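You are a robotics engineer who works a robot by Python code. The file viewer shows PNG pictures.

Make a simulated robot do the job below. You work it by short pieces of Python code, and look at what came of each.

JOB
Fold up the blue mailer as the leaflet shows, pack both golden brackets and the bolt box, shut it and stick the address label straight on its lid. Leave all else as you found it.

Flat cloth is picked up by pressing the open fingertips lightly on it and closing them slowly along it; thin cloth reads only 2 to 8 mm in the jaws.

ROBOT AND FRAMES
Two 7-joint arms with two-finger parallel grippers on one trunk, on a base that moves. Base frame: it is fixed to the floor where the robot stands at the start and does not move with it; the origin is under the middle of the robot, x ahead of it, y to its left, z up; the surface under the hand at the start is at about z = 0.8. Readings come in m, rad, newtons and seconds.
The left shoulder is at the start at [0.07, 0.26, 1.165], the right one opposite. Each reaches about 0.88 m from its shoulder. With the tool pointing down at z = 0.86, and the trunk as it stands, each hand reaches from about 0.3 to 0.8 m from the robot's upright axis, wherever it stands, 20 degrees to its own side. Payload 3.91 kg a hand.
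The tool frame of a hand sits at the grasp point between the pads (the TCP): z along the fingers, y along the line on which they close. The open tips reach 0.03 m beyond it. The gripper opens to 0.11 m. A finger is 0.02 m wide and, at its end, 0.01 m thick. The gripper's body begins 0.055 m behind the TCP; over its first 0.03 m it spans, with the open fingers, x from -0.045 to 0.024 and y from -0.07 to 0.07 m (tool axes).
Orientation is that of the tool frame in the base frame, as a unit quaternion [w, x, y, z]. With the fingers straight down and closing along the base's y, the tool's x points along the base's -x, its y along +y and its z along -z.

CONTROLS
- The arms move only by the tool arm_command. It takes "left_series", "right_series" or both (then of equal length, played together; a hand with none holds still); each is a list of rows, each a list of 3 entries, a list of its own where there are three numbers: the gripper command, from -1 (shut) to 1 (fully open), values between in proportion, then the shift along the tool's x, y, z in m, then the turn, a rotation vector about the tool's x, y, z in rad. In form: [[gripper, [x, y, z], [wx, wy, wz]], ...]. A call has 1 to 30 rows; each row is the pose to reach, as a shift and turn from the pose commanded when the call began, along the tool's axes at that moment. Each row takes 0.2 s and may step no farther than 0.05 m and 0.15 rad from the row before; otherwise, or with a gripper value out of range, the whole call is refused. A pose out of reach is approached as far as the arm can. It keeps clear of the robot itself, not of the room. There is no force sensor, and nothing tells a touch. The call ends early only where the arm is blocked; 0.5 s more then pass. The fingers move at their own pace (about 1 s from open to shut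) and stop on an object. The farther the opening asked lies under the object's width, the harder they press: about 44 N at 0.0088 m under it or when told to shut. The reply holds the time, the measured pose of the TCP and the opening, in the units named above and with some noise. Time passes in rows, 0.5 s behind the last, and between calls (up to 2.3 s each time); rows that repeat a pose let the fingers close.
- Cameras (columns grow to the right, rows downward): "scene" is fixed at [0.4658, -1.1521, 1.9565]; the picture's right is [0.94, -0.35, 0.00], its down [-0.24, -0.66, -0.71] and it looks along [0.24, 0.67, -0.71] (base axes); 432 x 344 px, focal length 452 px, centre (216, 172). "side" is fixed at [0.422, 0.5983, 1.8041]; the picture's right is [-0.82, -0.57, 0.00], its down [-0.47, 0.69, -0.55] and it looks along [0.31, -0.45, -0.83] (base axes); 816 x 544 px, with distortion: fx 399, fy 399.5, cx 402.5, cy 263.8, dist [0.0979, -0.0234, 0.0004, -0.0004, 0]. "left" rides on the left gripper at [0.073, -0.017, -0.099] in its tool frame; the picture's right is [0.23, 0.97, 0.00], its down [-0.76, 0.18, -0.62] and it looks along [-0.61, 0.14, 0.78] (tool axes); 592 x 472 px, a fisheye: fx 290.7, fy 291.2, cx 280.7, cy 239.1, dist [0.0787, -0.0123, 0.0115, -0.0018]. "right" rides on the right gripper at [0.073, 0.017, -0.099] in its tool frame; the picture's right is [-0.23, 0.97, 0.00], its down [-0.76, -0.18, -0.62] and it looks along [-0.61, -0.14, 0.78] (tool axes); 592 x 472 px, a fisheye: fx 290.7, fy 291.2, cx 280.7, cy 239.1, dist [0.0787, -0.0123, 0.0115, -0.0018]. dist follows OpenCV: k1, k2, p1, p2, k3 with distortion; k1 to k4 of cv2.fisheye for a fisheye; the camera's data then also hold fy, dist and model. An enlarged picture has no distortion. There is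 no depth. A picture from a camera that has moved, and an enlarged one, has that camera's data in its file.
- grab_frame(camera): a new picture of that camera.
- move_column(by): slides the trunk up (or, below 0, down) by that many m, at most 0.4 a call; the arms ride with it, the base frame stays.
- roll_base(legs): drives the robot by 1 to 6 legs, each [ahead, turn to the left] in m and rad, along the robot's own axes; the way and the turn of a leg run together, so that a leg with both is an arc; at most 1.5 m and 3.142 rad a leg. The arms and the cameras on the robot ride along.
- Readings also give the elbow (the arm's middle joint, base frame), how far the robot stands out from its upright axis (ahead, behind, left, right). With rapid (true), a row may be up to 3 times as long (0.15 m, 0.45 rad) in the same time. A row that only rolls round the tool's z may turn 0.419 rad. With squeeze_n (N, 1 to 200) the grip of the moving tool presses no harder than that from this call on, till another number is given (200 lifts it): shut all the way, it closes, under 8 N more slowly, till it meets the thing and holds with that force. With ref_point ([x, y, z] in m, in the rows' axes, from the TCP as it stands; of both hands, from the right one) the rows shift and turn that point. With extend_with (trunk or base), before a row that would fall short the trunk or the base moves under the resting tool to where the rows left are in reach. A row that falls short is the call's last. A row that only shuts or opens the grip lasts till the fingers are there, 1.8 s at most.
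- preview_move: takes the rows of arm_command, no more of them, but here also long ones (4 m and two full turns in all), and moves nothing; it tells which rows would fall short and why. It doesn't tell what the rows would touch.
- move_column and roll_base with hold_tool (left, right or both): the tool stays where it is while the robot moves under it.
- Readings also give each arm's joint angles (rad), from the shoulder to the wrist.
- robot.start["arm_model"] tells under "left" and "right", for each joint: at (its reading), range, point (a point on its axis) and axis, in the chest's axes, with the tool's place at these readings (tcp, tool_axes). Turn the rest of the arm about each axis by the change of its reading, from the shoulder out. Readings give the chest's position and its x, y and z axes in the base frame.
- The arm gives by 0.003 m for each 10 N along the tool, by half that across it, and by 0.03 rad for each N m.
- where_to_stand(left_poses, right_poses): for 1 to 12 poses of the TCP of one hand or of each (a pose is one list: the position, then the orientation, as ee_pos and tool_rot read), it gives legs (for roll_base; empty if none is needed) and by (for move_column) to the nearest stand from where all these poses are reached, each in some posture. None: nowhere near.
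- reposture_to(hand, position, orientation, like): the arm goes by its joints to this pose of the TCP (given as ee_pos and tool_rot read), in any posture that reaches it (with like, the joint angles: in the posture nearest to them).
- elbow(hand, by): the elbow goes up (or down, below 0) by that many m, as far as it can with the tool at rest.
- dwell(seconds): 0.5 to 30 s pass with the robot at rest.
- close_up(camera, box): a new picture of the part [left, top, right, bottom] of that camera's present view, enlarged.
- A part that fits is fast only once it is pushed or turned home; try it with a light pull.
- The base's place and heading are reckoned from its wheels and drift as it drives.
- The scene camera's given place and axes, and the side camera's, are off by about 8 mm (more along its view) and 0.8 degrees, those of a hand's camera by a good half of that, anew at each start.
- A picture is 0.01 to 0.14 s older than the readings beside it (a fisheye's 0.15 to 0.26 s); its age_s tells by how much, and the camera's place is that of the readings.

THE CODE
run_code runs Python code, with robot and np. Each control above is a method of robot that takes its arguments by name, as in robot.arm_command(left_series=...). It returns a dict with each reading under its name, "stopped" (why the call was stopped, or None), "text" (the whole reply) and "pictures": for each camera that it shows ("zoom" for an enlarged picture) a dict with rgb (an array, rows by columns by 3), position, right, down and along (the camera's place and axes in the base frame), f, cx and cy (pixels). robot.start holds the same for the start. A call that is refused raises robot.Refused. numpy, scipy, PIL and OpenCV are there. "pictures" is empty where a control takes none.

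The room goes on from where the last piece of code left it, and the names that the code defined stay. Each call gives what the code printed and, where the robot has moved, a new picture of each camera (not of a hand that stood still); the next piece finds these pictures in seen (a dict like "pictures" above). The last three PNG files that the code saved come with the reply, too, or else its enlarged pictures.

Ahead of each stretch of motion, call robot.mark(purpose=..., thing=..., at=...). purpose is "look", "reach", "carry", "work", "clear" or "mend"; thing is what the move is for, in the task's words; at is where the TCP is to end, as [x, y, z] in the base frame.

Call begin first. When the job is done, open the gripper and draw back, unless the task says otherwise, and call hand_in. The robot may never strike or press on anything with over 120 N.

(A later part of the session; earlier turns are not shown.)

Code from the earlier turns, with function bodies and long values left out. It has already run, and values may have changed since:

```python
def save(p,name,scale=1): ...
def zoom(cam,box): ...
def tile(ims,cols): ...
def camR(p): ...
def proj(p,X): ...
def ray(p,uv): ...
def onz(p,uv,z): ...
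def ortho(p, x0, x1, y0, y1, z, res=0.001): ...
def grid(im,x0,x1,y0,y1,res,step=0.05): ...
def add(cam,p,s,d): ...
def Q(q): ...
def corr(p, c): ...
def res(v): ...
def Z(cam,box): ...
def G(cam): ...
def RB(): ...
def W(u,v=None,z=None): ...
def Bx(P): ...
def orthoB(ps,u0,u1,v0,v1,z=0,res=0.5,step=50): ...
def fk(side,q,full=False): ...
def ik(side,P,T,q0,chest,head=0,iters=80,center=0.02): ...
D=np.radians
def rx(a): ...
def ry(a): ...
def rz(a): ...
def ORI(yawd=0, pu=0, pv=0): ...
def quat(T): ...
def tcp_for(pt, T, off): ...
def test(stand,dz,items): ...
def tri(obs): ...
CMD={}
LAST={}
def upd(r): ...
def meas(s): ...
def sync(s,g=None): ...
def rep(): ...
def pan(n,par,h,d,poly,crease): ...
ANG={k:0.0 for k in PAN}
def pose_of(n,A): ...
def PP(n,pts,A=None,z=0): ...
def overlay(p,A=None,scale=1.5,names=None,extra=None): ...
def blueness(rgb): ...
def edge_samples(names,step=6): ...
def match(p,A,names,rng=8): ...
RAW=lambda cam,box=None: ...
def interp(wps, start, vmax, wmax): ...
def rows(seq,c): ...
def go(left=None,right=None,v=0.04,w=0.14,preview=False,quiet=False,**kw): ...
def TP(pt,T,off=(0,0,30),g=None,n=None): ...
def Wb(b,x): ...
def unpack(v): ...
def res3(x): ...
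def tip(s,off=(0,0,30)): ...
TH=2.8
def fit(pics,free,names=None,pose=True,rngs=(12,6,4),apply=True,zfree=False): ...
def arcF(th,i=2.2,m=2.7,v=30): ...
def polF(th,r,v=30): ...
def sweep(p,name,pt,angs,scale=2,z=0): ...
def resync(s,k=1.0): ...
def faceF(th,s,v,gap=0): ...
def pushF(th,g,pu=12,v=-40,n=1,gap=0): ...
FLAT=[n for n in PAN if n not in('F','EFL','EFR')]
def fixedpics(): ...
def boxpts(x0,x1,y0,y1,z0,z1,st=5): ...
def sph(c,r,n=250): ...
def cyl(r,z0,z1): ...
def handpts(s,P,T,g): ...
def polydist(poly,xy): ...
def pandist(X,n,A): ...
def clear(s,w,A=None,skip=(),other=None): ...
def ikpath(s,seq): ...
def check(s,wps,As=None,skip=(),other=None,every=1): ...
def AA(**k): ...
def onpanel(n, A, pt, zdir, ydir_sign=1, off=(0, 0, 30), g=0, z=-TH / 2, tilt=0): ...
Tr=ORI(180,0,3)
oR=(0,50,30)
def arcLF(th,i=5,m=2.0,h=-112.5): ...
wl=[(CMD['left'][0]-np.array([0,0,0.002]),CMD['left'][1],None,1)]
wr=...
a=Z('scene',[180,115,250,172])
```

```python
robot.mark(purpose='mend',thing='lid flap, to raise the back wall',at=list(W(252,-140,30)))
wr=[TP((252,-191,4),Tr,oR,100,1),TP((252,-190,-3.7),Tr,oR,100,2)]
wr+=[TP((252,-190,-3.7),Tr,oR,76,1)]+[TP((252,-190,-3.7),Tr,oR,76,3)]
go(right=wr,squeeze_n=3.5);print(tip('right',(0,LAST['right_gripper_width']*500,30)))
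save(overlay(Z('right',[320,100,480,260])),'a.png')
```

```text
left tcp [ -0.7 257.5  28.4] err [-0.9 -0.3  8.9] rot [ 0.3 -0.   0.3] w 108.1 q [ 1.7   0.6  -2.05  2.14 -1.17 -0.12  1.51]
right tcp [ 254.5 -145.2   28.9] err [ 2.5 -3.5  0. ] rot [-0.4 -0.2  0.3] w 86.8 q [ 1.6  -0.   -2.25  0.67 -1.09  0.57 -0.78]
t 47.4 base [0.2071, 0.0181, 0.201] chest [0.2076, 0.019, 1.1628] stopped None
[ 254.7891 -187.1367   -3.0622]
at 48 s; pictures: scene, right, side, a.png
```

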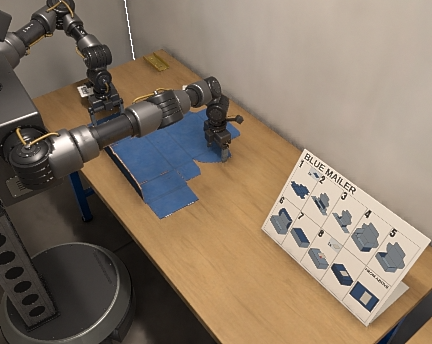

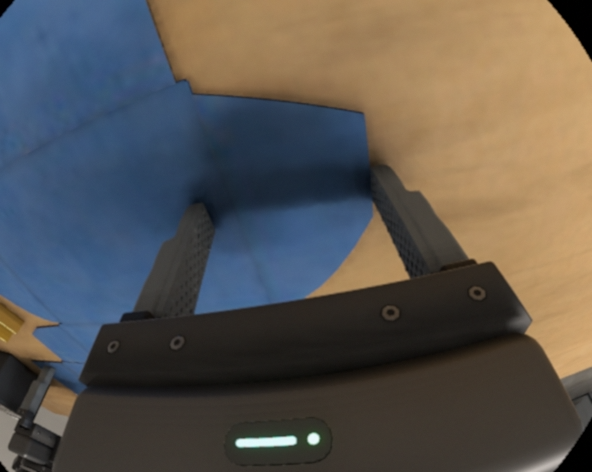

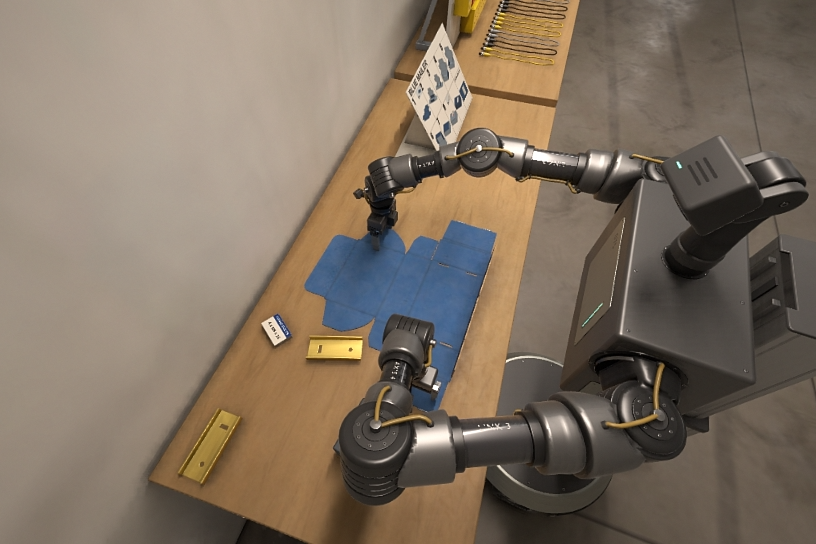

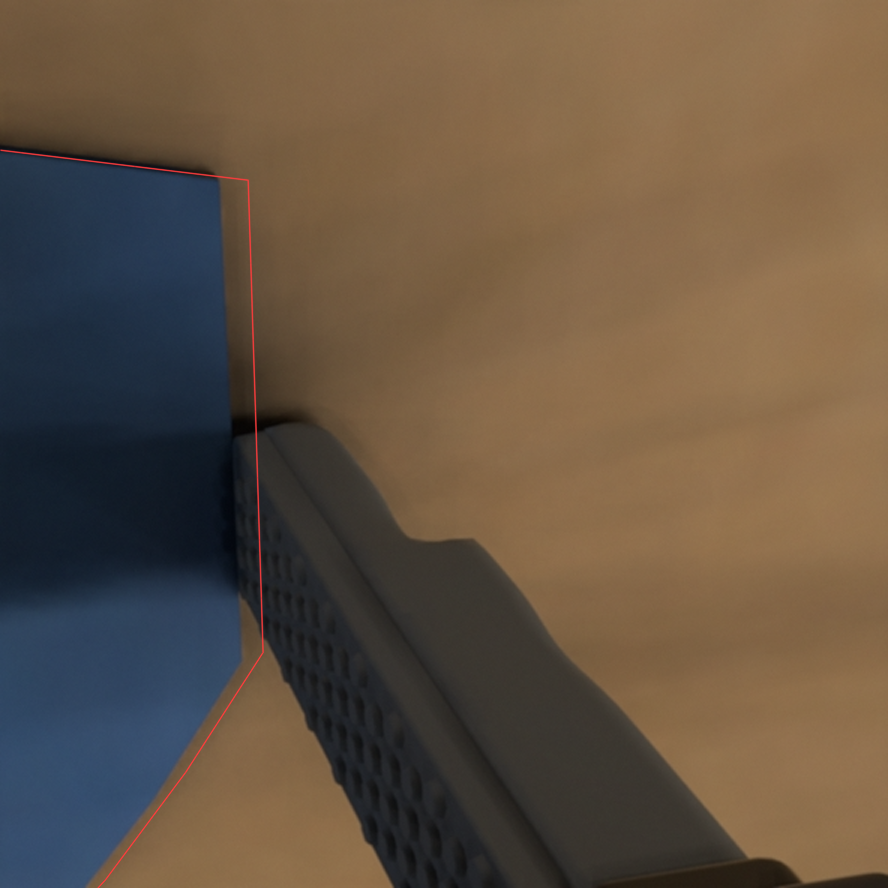

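```python
robot.mark(purpose='work',thing='lid flap, to raise the back wall',at=list(W(252,-135,50)))
def arcLF2(th,m=2.2): a=D(th);return (252,-116-74*np.cos(a),-1.4+74*np.sin(a)-m)
wr=[TP((252,-190,-5),Tr,oR,76,1)]+[TP(arcLF2(th),Tr,oR,76,1) for th in(1,4,8,12,16)]
go(right=wr);print(tip('right',(0,LAST['right_gripper_width']*500,30)))
save(overlay(Z('right',[320,100,480,260])),'a.png')
a=Z('scene',[180,115,250,172]);save(sweep(a,'LFR',(292,-189),range(0,70,10)),'b.png')
```

```text
left tcp [ -0.6 257.5  28.4] err [-0.9 -0.2  8.9] rot [ 0.2 -0.   0.5] w 108.1 q [ 1.7   0.6  -2.05  2.14 -1.17 -0.12  1.51]
right tcp [ 252.1 -139.6   49.8] err [ 0.  -0.8  0.4] rot [ 0.2 -0.2  0.2] w 74.8 q [ 1.64  0.01 -2.22  0.7  -1.12  0.57 -0.78]
t 50.8 base [0.2071, 0.0181, 0.201] chest [0.2073, 0.0185, 1.1647] stopped None
[ 252.2826 -175.258    17.7572]
at 51 s; pictures: scene, right, side, a.png, b.png
```

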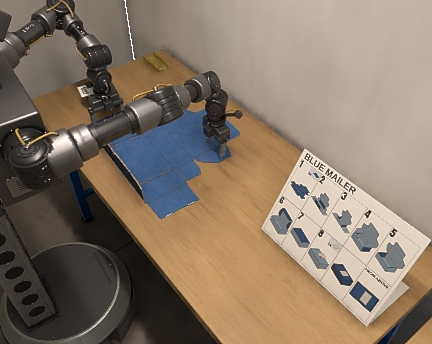

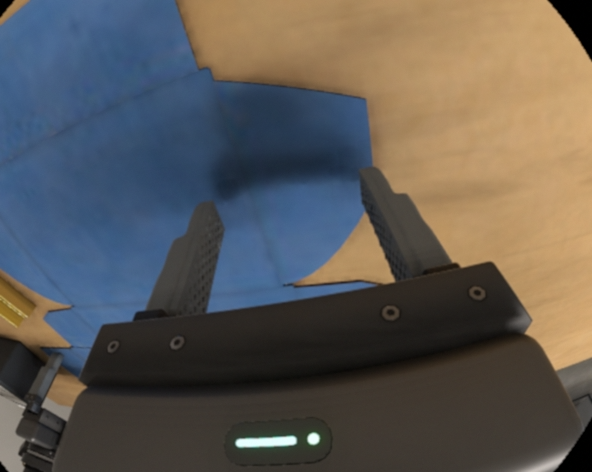

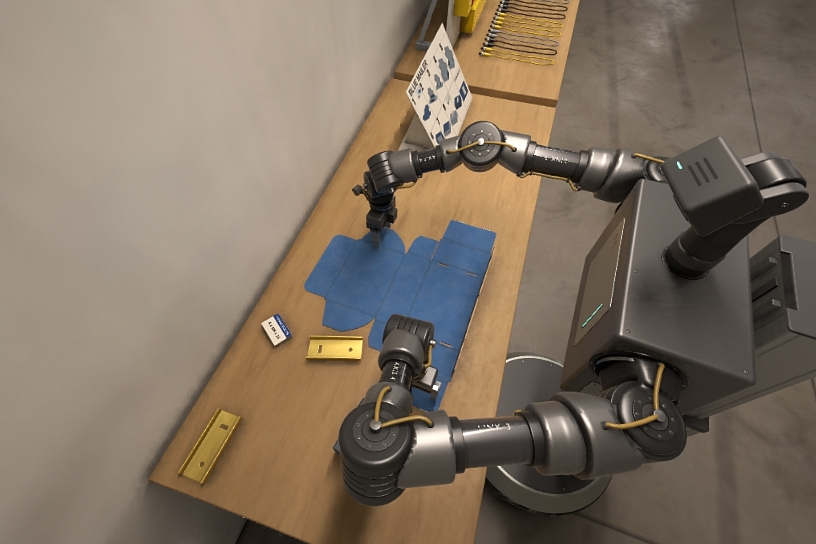

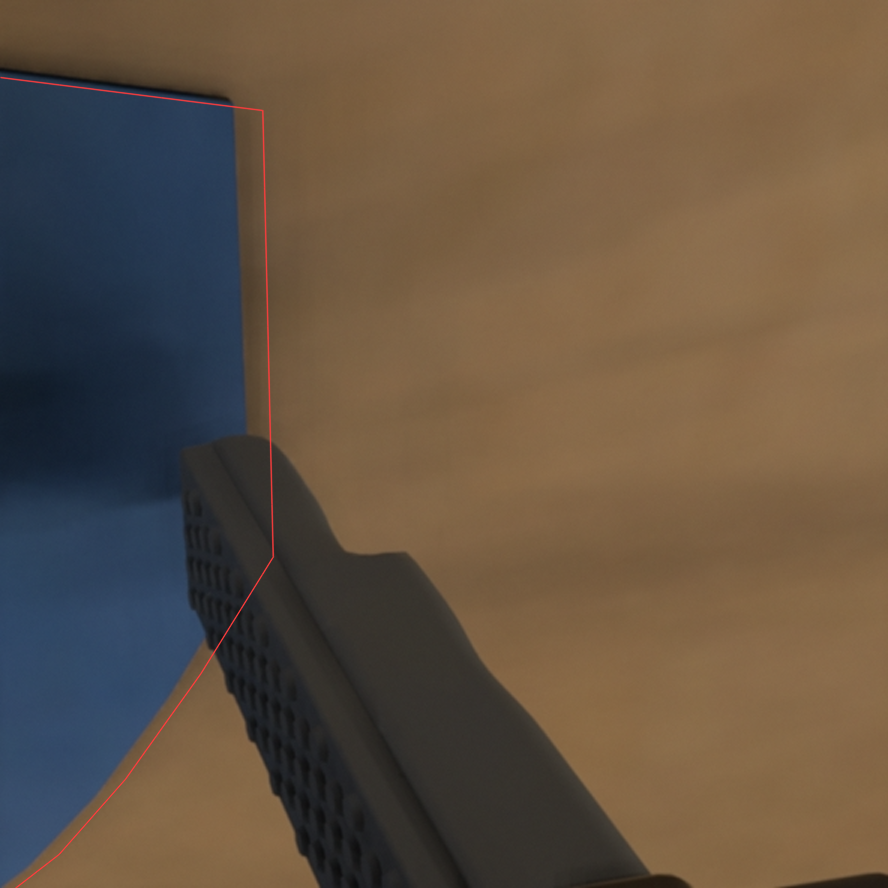

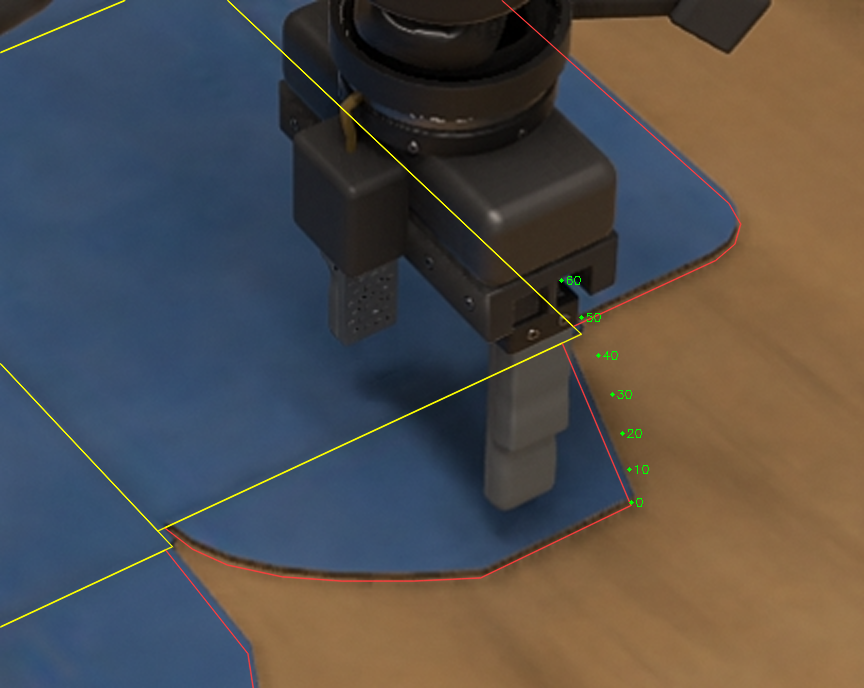

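```python
fit(fixedpics(),[],names=FLAT)
for be in(15,25,35):
  for s0,e0 in((45,22),(58,25)):
    print('beta',be,'tip',s0,e0)
    As=[AA(B=b,EBR=f) for b,f in((0,48),(20,36),(40,22),(60,8),(90,0),(115,-8),(138,-18))]
    wps=[onpanel('EBR',A,(82+s0,-123-e0),(-np.sin(D(be)),np.cos(D(be))),-1,g=3) for A in As]
    I=ikpath('right',wps)
    print('  ',I[0][0].round(2),I[-1][0].round(2),np.round([i[1] for i in I],3))
    print('  ',[clear('right',w,A,('EBR',))['body'] for w,A in zip(wps,As)],[clear('right',w,A,('EBR',))['fing'] for w,A in zip(wps,As)][::6])
```

```text
shift uv [1.6 0.3 0. ] yaw 0.36 {} n [231, 160] rms 0.32
beta 15 tip 45 22
   [ 1.46  0.52 -1.8   1.19 -1.    0.74 -0.9 ] [ 1.47  0.89 -2.19  1.73  0.02  0.62 -2.98] [0.    0.    0.    0.    0.    0.    0.007]
   [('EBR', 25.0), ('EBR', 25.0), ('table', 20.9), ('table', 19.0), ('IR', 24.7), ('IR', 20.9), ('IR', 13.0)] [('table', 8.3), ('B', 17.6)]
beta 15 tip 58 25
   [ 1.47  0.48 -1.84  1.11 -1.01  0.8  -0.93] [ 1.48  0.92 -2.17  1.78 -0.01  0.6  -2.98] [0.   0.   0.   0.   0.   0.   0.01]
   [('EBR', 31.2), ('EBR', 31.2), ('table', 30.2), ('table', 30.5), ('EBR', 31.2), ('EBR', 31.2), ('IR', 22.4)] [('table', 10.6), ('B', 20.6)]
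beta 25 tip 45 22
   [ 1.53  0.31 -2.11  0.9  -1.02  1.13 -1.03] [ 1.43  0.96 -2.05  1.88 -0.13  0.34 -2.98] [0.    0.    0.    0.    0.    0.    0.019]
   [('EBR', 25.0), ('EBR', 25.0), ('EBR', 25.0), ('LFR', 23.1), ('LFR', 24.4), ('EBR', 25.0), ('IR', 23.0)] [('table', 7.1), ('B', 16.0)]
beta 25 tip 58 25
   [ 1.54  0.26 -2.2   0.82 -0.96  1.22 -1.02] [ 1.41  1.   -1.98  1.93 -0.19  0.33 -2.98] [0.    0.    0.    0.    0.    0.    0.021]
   [('table', 31.7), ('EBR', 33.3), ('LFR', 30.6), ('LFR', 26.0), ('LFR', 27.2), ('LFR', 31.0), ('IR', 32.4)] [('table', 9.3), ('B', 18.9)]
beta 35 tip 45 22
   [ 1.54  0.16 -2.5   0.73 -0.6   1.52 -0.78] [ 1.32  1.02 -1.83  2.02 -0.29  0.06 -2.98] [0.    0.    0.    0.    0.    0.    0.021]
   [('table', 21.3), ('LFR', 17.6), ('LFR', 4.8), ('LFR', -0.5), ('LFR', 2.9), ('LFR', 9.0), ('LFR', 18.9)] [('table', 6.0), ('B', 14.4)]
beta 35 tip 58 25
   [ 1.52  0.15 -2.54  0.66 -0.43  1.59 -0.64] [ 1.29  1.05 -1.76  2.06 -0.34  0.04 -2.98] [0.    0.    0.    0.    0.    0.    0.019]
   [('table', 23.6), ('LFR', 20.3), ('LFR', 7.4), ('LFR', 2.1), ('LFR', 5.2), ('LFR', 10.9), ('LFR', 20.8)] [('table', 8.2), ('B', 17.4)]
at 51 s; pictures: 137_zoom.png, 138_zoom.png
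```

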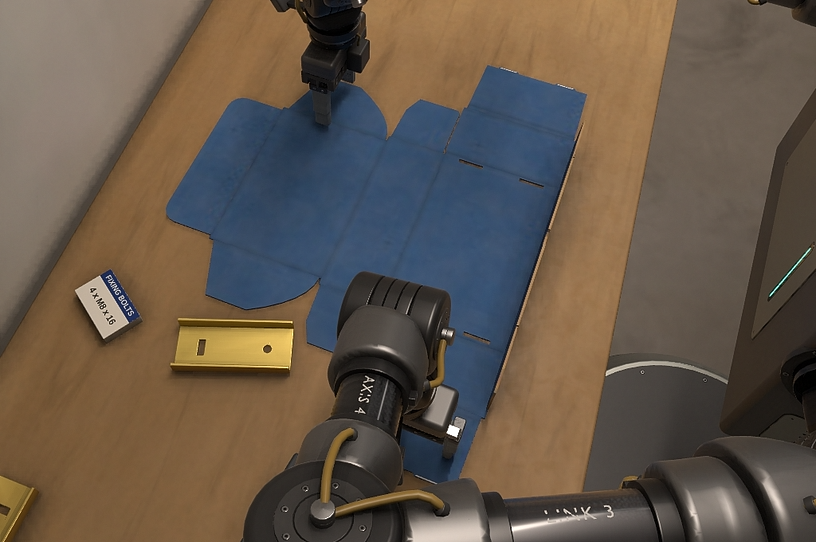

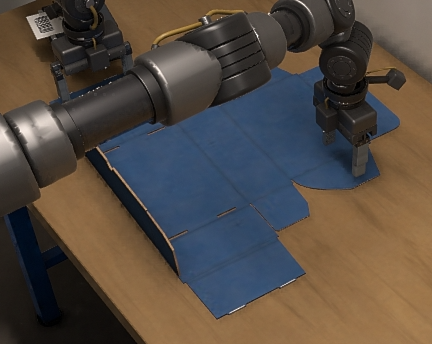

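```python
ch0=np.array(LAST['chest position'])
for dz in(-0.12,-0.06,0,0.08):
  for be in(5,12,20):
    for fe in(-8,-20):
      LAST['chest position']=ch0+[0,0,dz]
      As=[AA(B=b,EBR=f) for b,f in((0,45),(20,36),(40,22),(60,8),(90,0),(115,fe/2),(139,fe))]
      wps=[onpanel('EBR',A,(82+60,-123-22),(-np.sin(D(be)),np.cos(D(be))),-1,g=3) for A in As]
      I=ikpath('right',wps);print(dz,be,fe,I[-1][0].round(2),np.round(max(i[1] for i in I),3),[clear('right',w,A,('EBR',))['body'] for w,A in list(zip(wps,As))[2::2]])
LAST['chest position']=ch0
```

```text
-0.12 5 -8 [ 1.32  1.07 -1.71  1.88 -0.13  0.74 -2.9 ] 0.0 [('table', 20.3), ('IR', 22.1), ('IR', -1.3)]
-0.12 5 -20 [ 1.55  0.99 -1.86  1.82 -0.29  0.82 -2.93] 0.0 [('table', 20.3), ('IR', 22.1), ('IR', 14.8)]
-0.12 12 -8 [ 1.27  1.12 -1.6   1.98 -0.24  0.57 -2.91] 0.0 [('table', 27.6), ('EBR', 28.4), ('IR', 3.1)]
-0.12 12 -20 [ 1.5   1.04 -1.72  1.91 -0.42  0.65 -2.94] 0.0 [('table', 27.6), ('EBR', 28.4), ('IR', 22.2)]
-0.12 20 -8 [ 1.24  1.15 -1.51  2.08 -0.32  0.37 -2.89] 0.0 [('EBR', 30.0), ('EBR', 30.0), ('IR', 11.2)]
-0.12 20 -20 [ 1.45  1.07 -1.6   2.02 -0.52  0.46 -2.91] 0.0 [('EBR', 30.0), ('EBR', 30.0), ('EBR', 30.0)]
-0.06 5 -8 [ 1.3   1.   -1.9   1.78  0.02  0.77 -2.97] 0.0 [('table', 20.3), ('IR', 22.1), ('IR', -1.3)]
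-0.06 5 -20 [ 1.52  0.92 -2.05  1.74 -0.12  0.83 -2.98] 0.0 [('table', 20.3), ('IR', 22.1), ('IR', 14.8)]
-0.06 12 -8 [ 1.27  1.06 -1.81  1.89 -0.09  0.59 -2.98] 0.004 [('table', 27.6), ('EBR', 28.4), ('IR', 3.1)]
-0.06 12 -20 [ 1.51  0.98 -1.97  1.85 -0.23  0.65 -2.98] 0.006 [('table', 27.6), ('EBR', 28.4), ('IR', 22.2)]
-0.06 20 -8 [ 1.21  1.11 -1.67  2.   -0.2   0.38 -2.98] 0.006 [('EBR', 30.0), ('EBR', 30.0), ('IR', 11.2)]
-0.06 20 -20 [ 1.43  1.04 -1.79  1.96 -0.38  0.44 -2.98] 0.009 [('EBR', 30.0), ('EBR', 30.0), ('EBR', 30.0)]
0 5 -8 [ 1.28  0.91 -2.09  1.65  0.23  0.81 -2.97] 0.0 [('table', 20.3), ('IR', 22.1), ('IR', -1.3)]
0 5 -20 [ 1.48  0.83 -2.24  1.63  0.1   0.85 -2.98] 0.001 [('table', 20.3), ('IR', 22.1), ('IR', 14.8)]
0 12 -8 [ 1.31  0.96 -2.09  1.76  0.17  0.63 -2.98] 0.007 [('table', 27.6), ('EBR', 28.4), ('IR', 3.1)]
0 12 -20 [ 1.52  0.88 -2.24  1.75  0.04  0.66 -2.98] 0.008 [('table', 27.6), ('EBR', 28.4), ('IR', 22.2)]
0 20 -8 [ 1.29  1.02 -2.01  1.89  0.06  0.42 -2.98] 0.02 [('EBR', 30.0), ('EBR', 30.0), ('IR', 11.2)]
0 20 -20 [ 1.5   0.95 -2.13  1.87 -0.1   0.45 -2.98] 0.02 [('EBR', 30.0), ('EBR', 30.0), ('EBR', 30.0)]
0.08 5 -8 [ 1.16  0.75 -2.25  1.39  0.55  0.87 -2.87] 0.0 [('table', 20.3), ('IR', 22.1), ('IR', -1.3)]
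0.08 5 -20 [ 1.33  0.7  -2.37  1.42  0.36  0.89 -2.94] 0.0 [('table', 20.3), ('IR', 22.1), ('IR', 14.8)]
0.08 12 -8 [ 1.19  0.82 -2.23  1.54  0.41  0.69 -2.98] 0.001 [('table', 27.6), ('EBR', 28.4), ('IR', 3.1)]
0.08 12 -20 [ 1.39  0.74 -2.4   1.55  0.3   0.7  -2.98] 0.003 [('table', 27.6), ('EBR', 28.4), ('IR', 22.2)]
0.08 20 -8 [ 1.27  0.85 -2.32  1.68  0.41  0.47 -2.98] 0.01 [('EBR', 30.0), ('EBR', 30.0), ('IR', 11.2)]
0.08 20 -20 [ 1.46  0.77 -2.45  1.69  0.28  0.48 -2.98] 0.012 [('EBR', 30.0), ('EBR', 30.0), ('EBR', 30.0)]
at 51 s; pictures: none, as the robot has not moved
```

```python
def pinchF(v,g,s=35,up=0):
    R,t=pose_of('F',ANG);T=ORI(-90,90-ANG['F'],0)
    return TP(PP('F',(-82-s-up,v),ANG,-TH/2),T,g=g)
be=13;zd=(np.sin(D(be)),np.cos(D(be)))
def flapP(b,f,g,e=15,u=255): return onpanel('LFR',AA(B=b,LFR=f),(u,-115-e),zd,-1,g=g)
def sh(w,du=0,dv=0,dz=0,n=None,g=None):
    o_=(w[0]+RB()@np.array([du,dv,dz])/1000,w[1],w[2] if g is None else g);return o_ if n is None else o_+(n,)
pre=sh(flapP(6,25,60),-15,-85,16)
print(clear('right',pre),Bx(pre[0]))
wl=[TP((-2,252,30),ORI(-90),g=100,n=2),TP((-15,200,85),ORI(-90),g=80,n=2),TP((-55,110,112),ORI(-90,2),g=55,n=3),sh(pinchF(30,40,up=62),n=3),sh(pinchF(20,36,up=25),n=1),sh(pinchF(20,30),n=2),sh(pinchF(20,0),n=1)]
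wr=[TP((248,-185,45),ORI(180,0,12),g=70,n=2),sh(pre,n=10)]
L=interp(wl,CMD['left'],.04,.14);R_=interp(wr,CMD['right'],.04,.14)
check('left',L,skip=('F',),every=3);check('right',R_,every=3)
robot.mark(purpose='reach',thing='front wall, to tip the blank up',at=list(wl[-1][0]))
if go(left=wl,right=wr,preview=True): go(left=wl,right=wr,squeeze_n=25)
```

```text
{'body': ('table', 18.7), 'fing': ('table', 4.0)} [ 230.3868 -240.087    50.5685]
0 [ -1. 255.  40.] {'body': ('base', 45.0), 'fing': ('IL', 9.7)} [ 1.71  0.61 -2.02  2.15 -1.2  -0.1   1.52] ikerr 0.000
3 [-15. 200. 115.] {'body': ('base', 45.0), 'fing': ('EFL', 24.6)} [ 1.92  0.46 -1.99  2.25 -1.17  0.08  1.77] ikerr 0.000
6 [-56. 110. 142.] {'body': ('base', 45.0), 'fing': ('EFL', 30.7)} [ 2.    0.18 -1.92  2.31 -1.11  0.11  2.11] ikerr 0.000
9 [-90.  30. 125.] {'body': ('base', 45.0), 'fing': ('base', 45.0)} [ 1.97 -0.09 -1.87  2.23 -1.11  0.08  2.3 ] ikerr 0.000
12 [-86.  20.  63.] {'body': ('F', 36.2), 'fing': ('base', 34.5)} [ 1.8  -0.13 -1.94  2.14 -1.15 -0.07  2.24] ikerr 0.000
13 [-86.  20.  63.] {'body': ('F', 36.2), 'fing': ('base', 33.6)} [ 1.8  -0.13 -1.94  2.14 -1.15 -0.07  2.24] ikerr 0.000
0 [ 249. -166.   62.] {'body': ('base', 45.0), 'fing': ('LFR', 28.8)} [ 1.64  0.11 -2.08  0.74 -1.18  0.51 -0.88] ikerr 0.000
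3 [ 244. -201.   70.] {'body': ('base', 45.0), 'fing': ('table', 27.5)} [ 1.59  0.39 -1.84  0.94 -1.08  0.46 -0.92] ikerr 0.000
6 [ 239. -216.   62.] {'body': ('base', 45.0), 'fing': ('table', 14.6)} [ 1.44  0.58 -1.62  1.05 -0.94  0.48 -0.97] ikerr 0.000
9 [ 234. -230.   55.] {'body': ('table', 38.5), 'fing': ('table', 6.6)} [ 1.26  0.69 -1.43  1.06 -0.79  0.61 -1.04] ikerr 0.000
11 [ 230. -240.   51.] {'body': ('table', 18.7), 'fing': ('table', 4.0)} [ 1.13  0.71 -1.32  1.02 -0.69  0.75 -1.08] ikerr 0.000
14 rows: every row is in reach
left tcp [-86.9  19.7  62.1] err [-0.9 -0.3 -1.4] rot [ 0.1 -0.1  0.1] w 2.5 q [ 1.78 -0.13 -1.91  2.14 -1.19 -0.07  2.26]
right tcp [ 230.9 -239.2   49.8] err [ 0.5  0.9 -0.8] rot [0.3 0.  0.4] w 59.6 q [ 1.21  0.74 -1.55  1.08 -0.44  0.8  -0.89]
t 56.9 base [0.2071, 0.0181, 0.201] chest [0.2091, 0.0207, 1.1612] stopped None
at 57 s; pictures: scene, right, left, side
```

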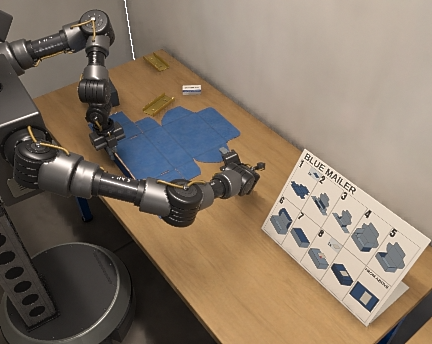

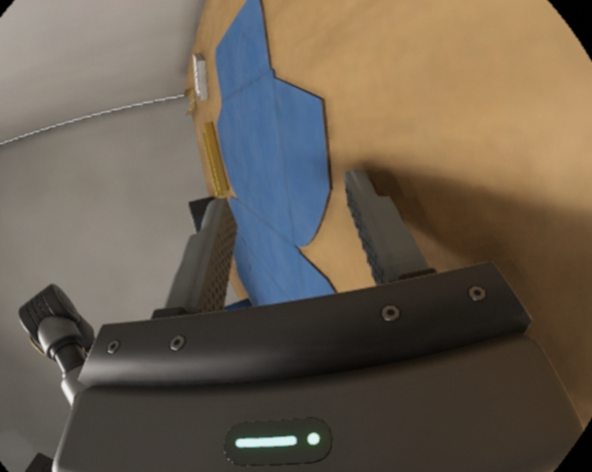

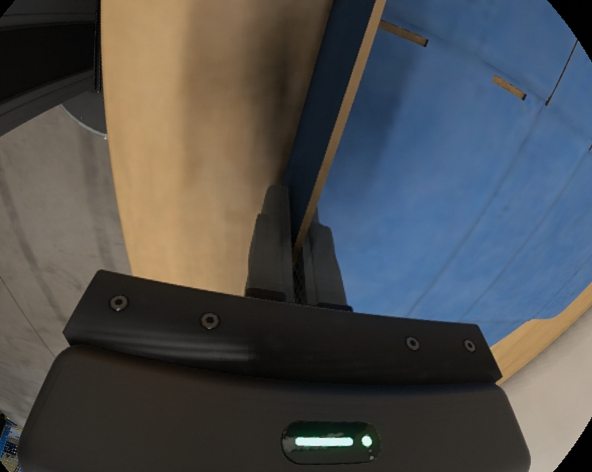

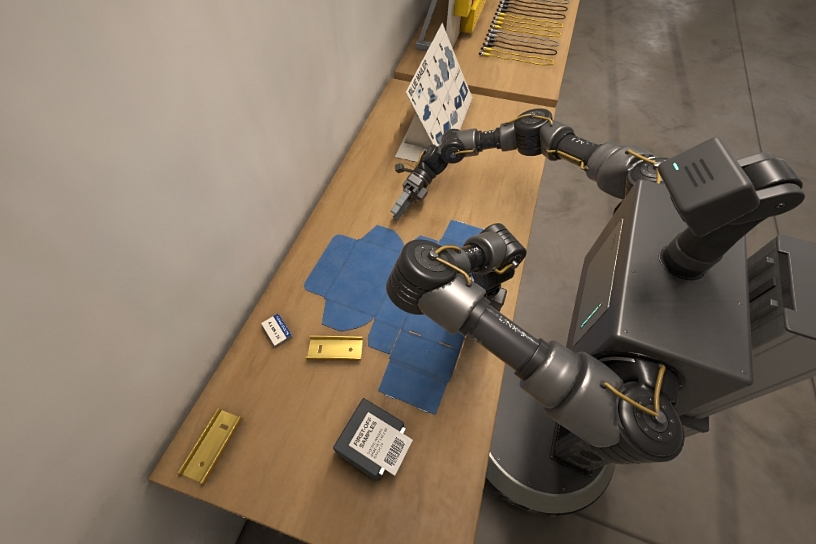

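```python
def rigid(w,Rm,piv):
    Rw=RB()@Rm@RB().T;c=W(piv);return (c+Rw@(w[0]-c),Rw@w[1],w[2])
HOLD=tuple(CMD['left'])
wl=[rigid(HOLD,rx(-7*k)@ry(8*k),(292,189,-2.8))+(1,) for k in(0.1,0.3,0.55,0.8,0.95,1)]
robot.mark(purpose='work',thing='blank, tipped up to get under the lid flap',at=list(wl[-1][0]))
if go(left=wl,preview=True): go(left=wl)
a=Z('scene',[170,100,260,172]);b=Z('right',[200,40,420,280]);save(a,'a.png',2);save(b,'b.png',1.5)
```

```text
6 rows: every row is in reach
left tcp [-74.9  36.5 136.5] err [-1.9  0.8  1.3] rot [-0.1 -0.2 -0.2] w 2.5 q [ 1.86  0.1  -1.78  2.19 -1.11  0.14  2.11]
right tcp [ 231.1 -239.4   49.3] err [ 0.7  0.7 -1.3] rot [0.2 0.1 0.3] w 59.6 q [ 1.2   0.74 -1.55  1.07 -0.43  0.8  -0.89]
t 58.4 base [0.2071, 0.0181, 0.201] chest [0.2073, 0.0198, 1.1662] stopped None
at 58 s; pictures: scene, left, side, a.png, b.png
```

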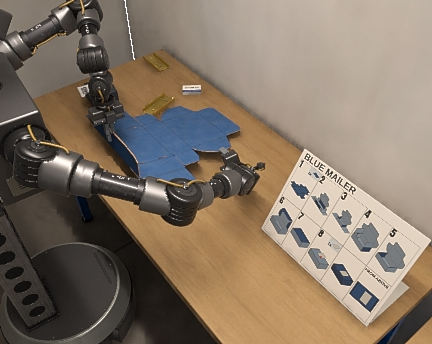

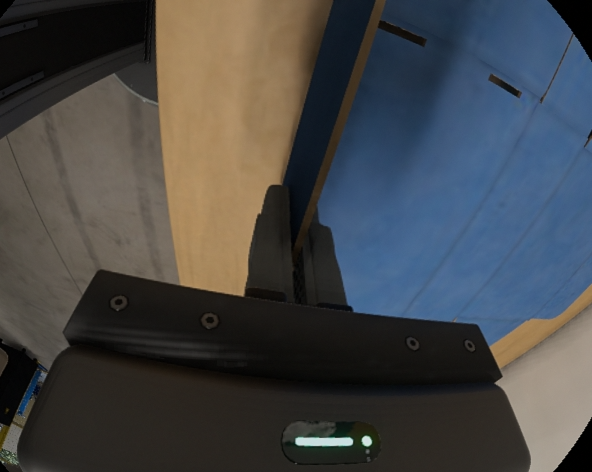

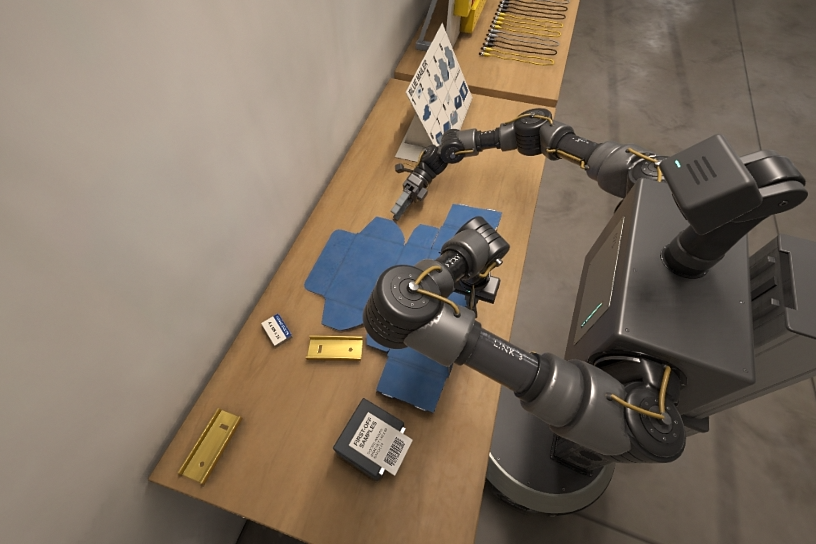

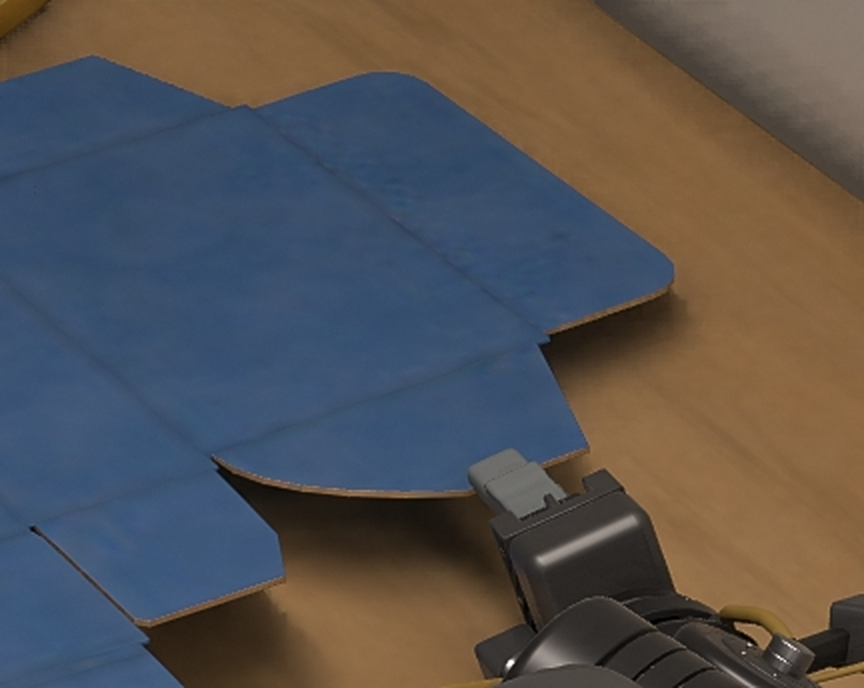

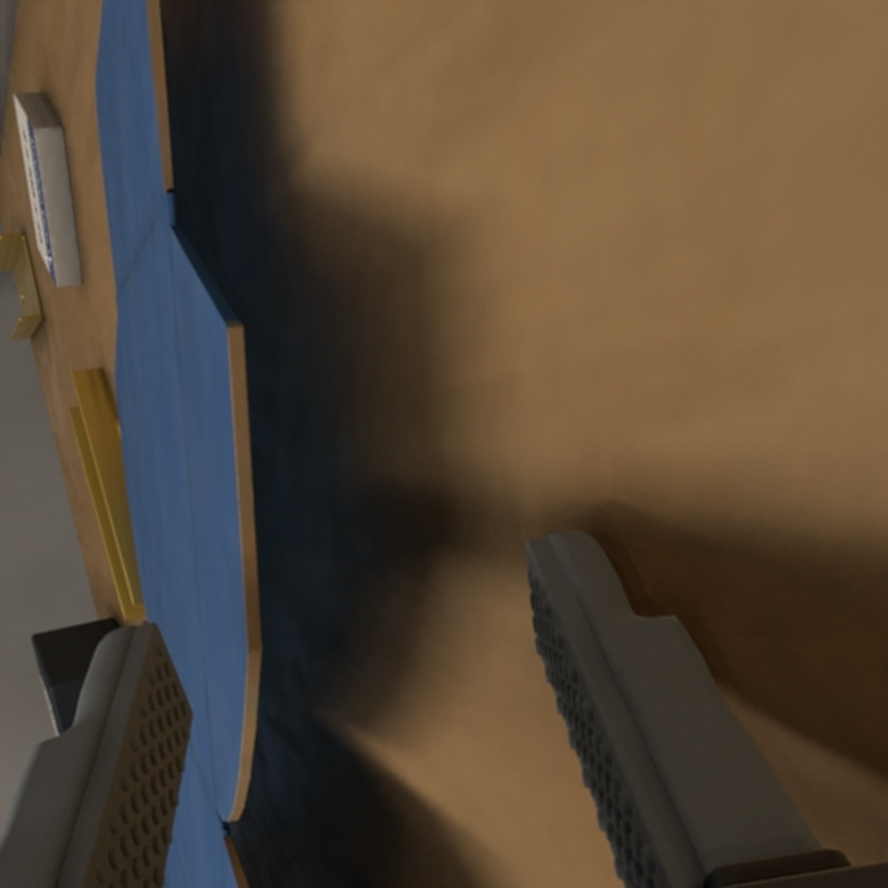

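```python
for uvA,uvB,pt in(((589,448),(229,324),(292,-189,0)),((212,456),(222,823),(165.5,-123.5,0))):
    X,e=tri([(a,np.array(uvA)/2),(b,np.array(uvB)/1.5)]);print(Bx(X),e,Bx(rigid((W(pt),np.eye(3),0),rx(-7)@ry(8),(292,189,-2.8))[0]))
ins=sh(flapP(6,25,56),0,0,19)
print(Bx(ins[0]),clear('right',ins,AA(B=7,LFR=12),('LFR',)))
wr=[sh(pre,7,40,1,n=2),sh(ins,n=3)]
wl=[rigid(HOLD,rx(-7*k)@ry(8*k),(292,189,-2.8))+(1,) for k in(1,1,0.9,0.7,0.45,0.2,0.05,0)]
robot.mark(purpose='reach',thing='lid flap, to raise the back wall',at=list(ins[0]))
if go(left=wl,right=wr,preview=True): go(left=wl,right=wr)
wl=[sh(HOLD,g=30,dz=2,n=2),sh(pinchF(30,44,up=62),n=2),TP((-55,110,112),ORI(-90,2),g=70,n=2),TP((-12,205,85),ORI(-90),g=100,n=3),TP((0,254,25),ORI(-90),g=108,n=2),TP((0,258,5),ORI(-90),g=108,n=1),TP((0,258,-9),ORI(-90),g=108,n=2)]
robot.mark(purpose='reach',thing='left side panel, to hold the blank down',at=list(wl[-1][0]))
go(left=wl)
save(overlay(Z('scene',[70,80,260,230]),scale=2.5),'a.png');save(overlay(G('left')),'b.png')
```

```text
[ 291.9831 -186.38     44.8214] [0.8, 0.8] [ 292.3897 -185.8445   46.0187]
[ 165.9132 -114.1198   51.1857] [0.7, 0.7] [ 167.1208 -118.6872   55.5104]
[ 245.3868 -155.087    53.5685] {'body': ('table', 21.7), 'fing': ('table', 8.8)}
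8 rows: every row is in reach
left tcp [-85.7  19.5  62.3] err [ 0.2 -0.5 -1.2] rot [-0.2  0.   0.3] w 2.5 q [ 1.76 -0.13 -1.91  2.13 -1.2  -0.08  2.25]
right tcp [ 247.3 -154.3   52.5] err [ 1.9  0.7 -1.1] rot [0.1 0.2 0.3] w 55.8 q [ 1.19  0.62 -1.51  1.11 -0.42  0.64 -0.84]
t 60.7 base [0.2071, 0.0181, 0.201] chest [0.2073, 0.02, 1.1662] stopped None
left tcp [  1.  259.7  28.9] err [1.  1.7 7.9] rot [ 0.1 -0.1 -0.2] w 107.9 q [ 1.71  0.6  -2.06  2.14 -1.16 -0.12  1.5 ]
right tcp [ 246.  -154.9   54. ] err [0.6 0.2 0.4] rot [ 0.2 -0.   0.4] w 55.8 q [ 1.2   0.62 -1.5   1.12 -0.42  0.64 -0.84]
t 63.9 base [0.2071, 0.0181, 0.201] chest [0.2073, 0.0189, 1.1624] stopped None
at 64 s; pictures: scene, right, left, side, a.png, b.png
```

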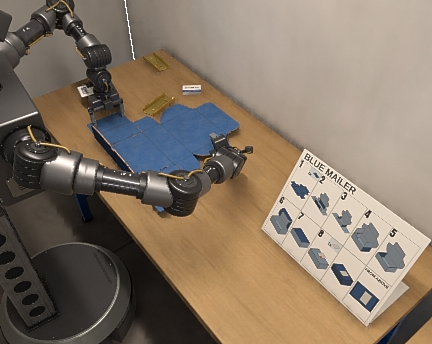

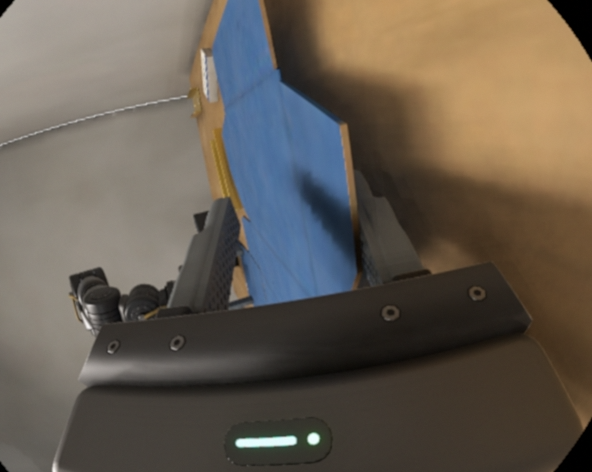

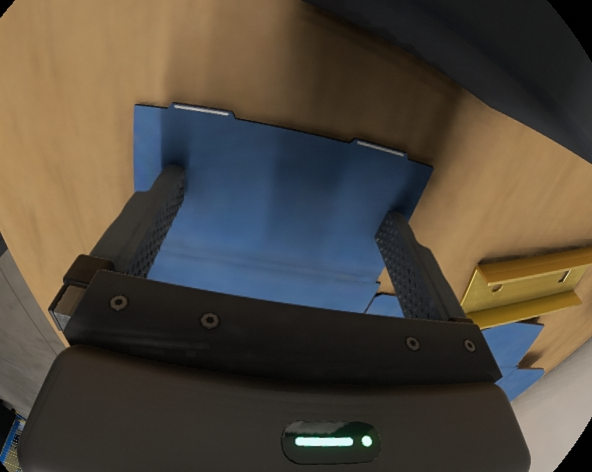

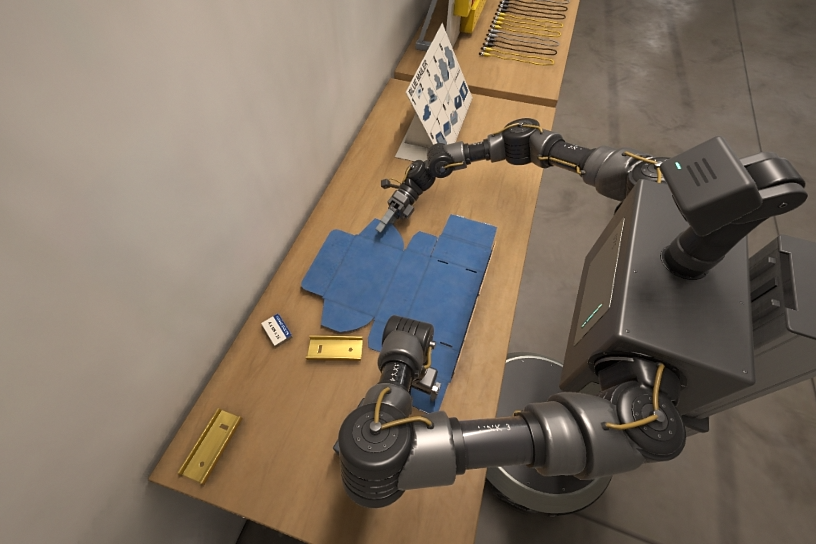

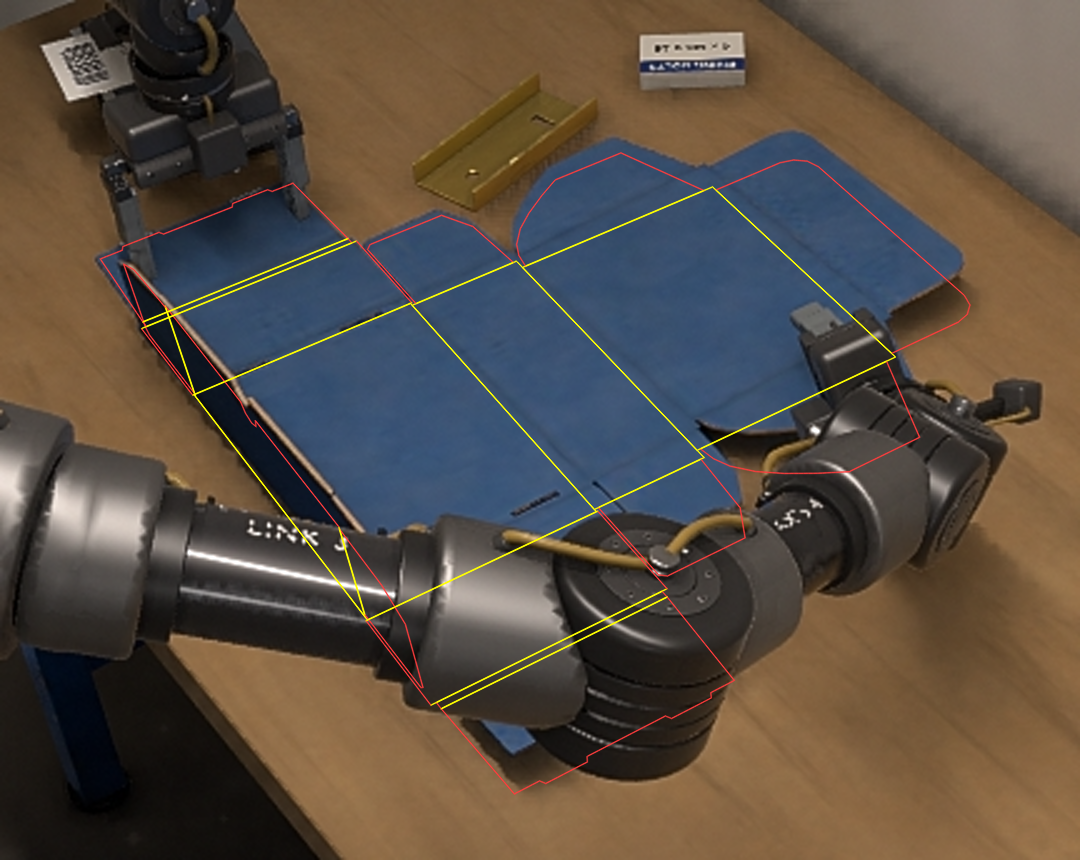

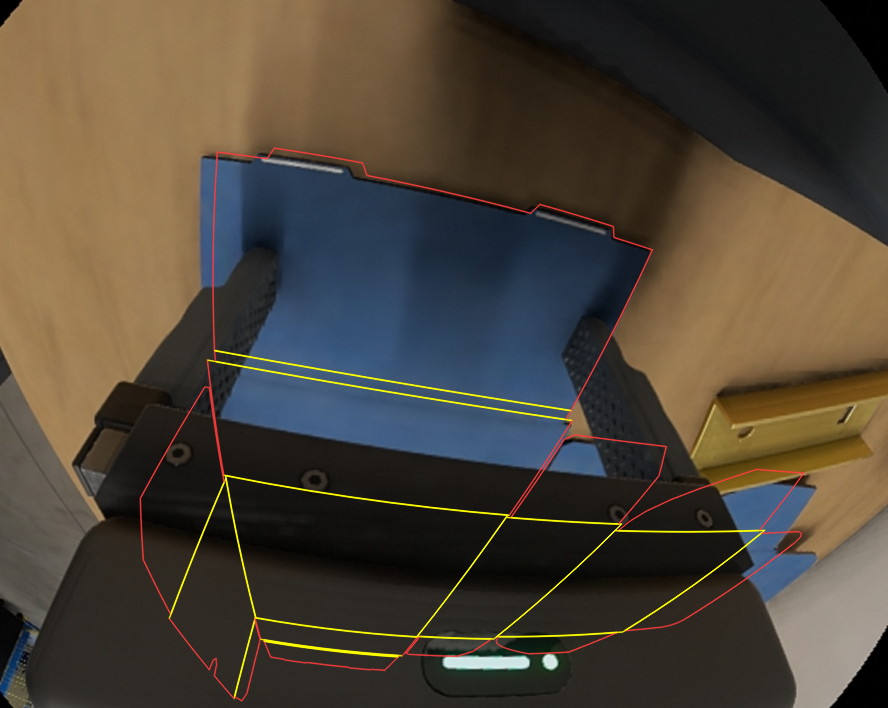

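```python
def flapU(b,f,g,s=112,e=8,be=0,rad=0,n=None):
    w=onpanel('LFR',AA(B=b,LFR=f),(82+s-rad,-115-e),(np.sin(D(be)),np.cos(D(be))),-1,off=(0,max(g/2,1.4),30),g=g,z=-TH)
    return w if n is None else w+(n,)
wl=[TP((-2,250,22),ORI(-90),g=100,n=2),TP((-8,150,45),ORI(-90),g=85,n=3),TP((-10,0,40),ORI(-90),g=80,n=4),TP((-10,-8,8),ORI(-90),g=80,n=2),TP((-10,-8,-9.5),ORI(-90),g=80,n=2)]
wr=[tuple(CMD['right'])+(9,),flapU(10,24,40,150,12,8,n=3),flapU(19,22,20,114,8,2,n=4)]
check('left',interp(wl,CMD['left'],.04,.14),every=3)
print(clear('right',wr[1],AA(B=12,LFR=10),('LFR',)),clear('right',wr[2],AA(B=19,LFR=20),('LFR',),other=wl[-1]))
robot.mark(purpose='reach',thing='floor of the mailer and lid flap',at=list(wl[-1][0]))
if go(left=wl,right=wr,preview=True): go(left=wl,right=wr)
ANG.update(B=20,LFR=5)
BASEP=['OL','OR','ML','MR','IL','IR']
fit(fixedpics()+[G('left')],['B','lid'],names=BASEP+['B','lid','T','EBL','LFL','EBR'],rngs=(14,8,4))
save(overlay(Z('scene',[70,60,260,230]),scale=2.5),'a.png');save(overlay(G('right')),'b.png')
```

```text
0 [ -1. 254.  37.] {'body': ('base', 45.0), 'fing': ('IL', 6.5)} [ 1.71  0.6  -2.02  2.15 -1.2  -0.1   1.52] ikerr 0.000
3 [ -6. 183.  67.] {'body': ('base', 45.0), 'fing': ('EFL', 18.3)} [ 1.79  0.4  -2.    2.16 -1.17 -0.02  1.73] ikerr 0.000
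6 [-9. 75. 73.] {'body': ('base', 45.0), 'fing': ('F', 19.3)} [ 1.8   0.11 -1.97  2.01 -1.14  0.06  1.89] ikerr 0.000
9 [-10.  -4.  54.] {'body': ('F', 33.1), 'fing': ('F', 18.5)} [ 1.74 -0.1  -1.94  1.79 -1.15  0.08  1.89] ikerr 0.000
12 [-10.  -8.  21.] {'body': ('F', 18.3), 'fing': ('table', -6.5)} [ 1.65 -0.11 -1.96  1.73 -1.17  0.02  1.85] ikerr 0.000
{'body': ('LFR', 22.7), 'fing': ('lid', 9.0)} {'body': ('table', 20.1), 'fing': ('lid', 6.4), 'other': 147.8}
16 rows: every row is in reach
left tcp [-10.7  -9.2  30. ] err [-0.7 -1.2  9.5] rot [-0.1 -0.1  0.2] w 79.6 q [ 1.66 -0.12 -1.95  1.74 -1.18  0.02  1.86]
right tcp [ 181.7 -147.9   56.6] err [ 0.1 -0.9  0.2] rot [-0.1 -0.1  0.2] w 20.1 q [ 1.18  0.73 -1.56  1.33 -0.35  0.66 -1.  ]
t 67.6 base [0.2071, 0.0181, 0.201] chest [0.2069, 0.0203, 1.1672] stopped None
shift uv [-14.2  12.8   0. ] yaw 0.51 {'B': (np.float64(11.6), np.float64(0.8)), 'lid': (np.float64(5.9), np.float64(1.1))} n [209, 161] rms 0.4
at 68 s; pictures: scene, right, left, side, a.png, b.png
```

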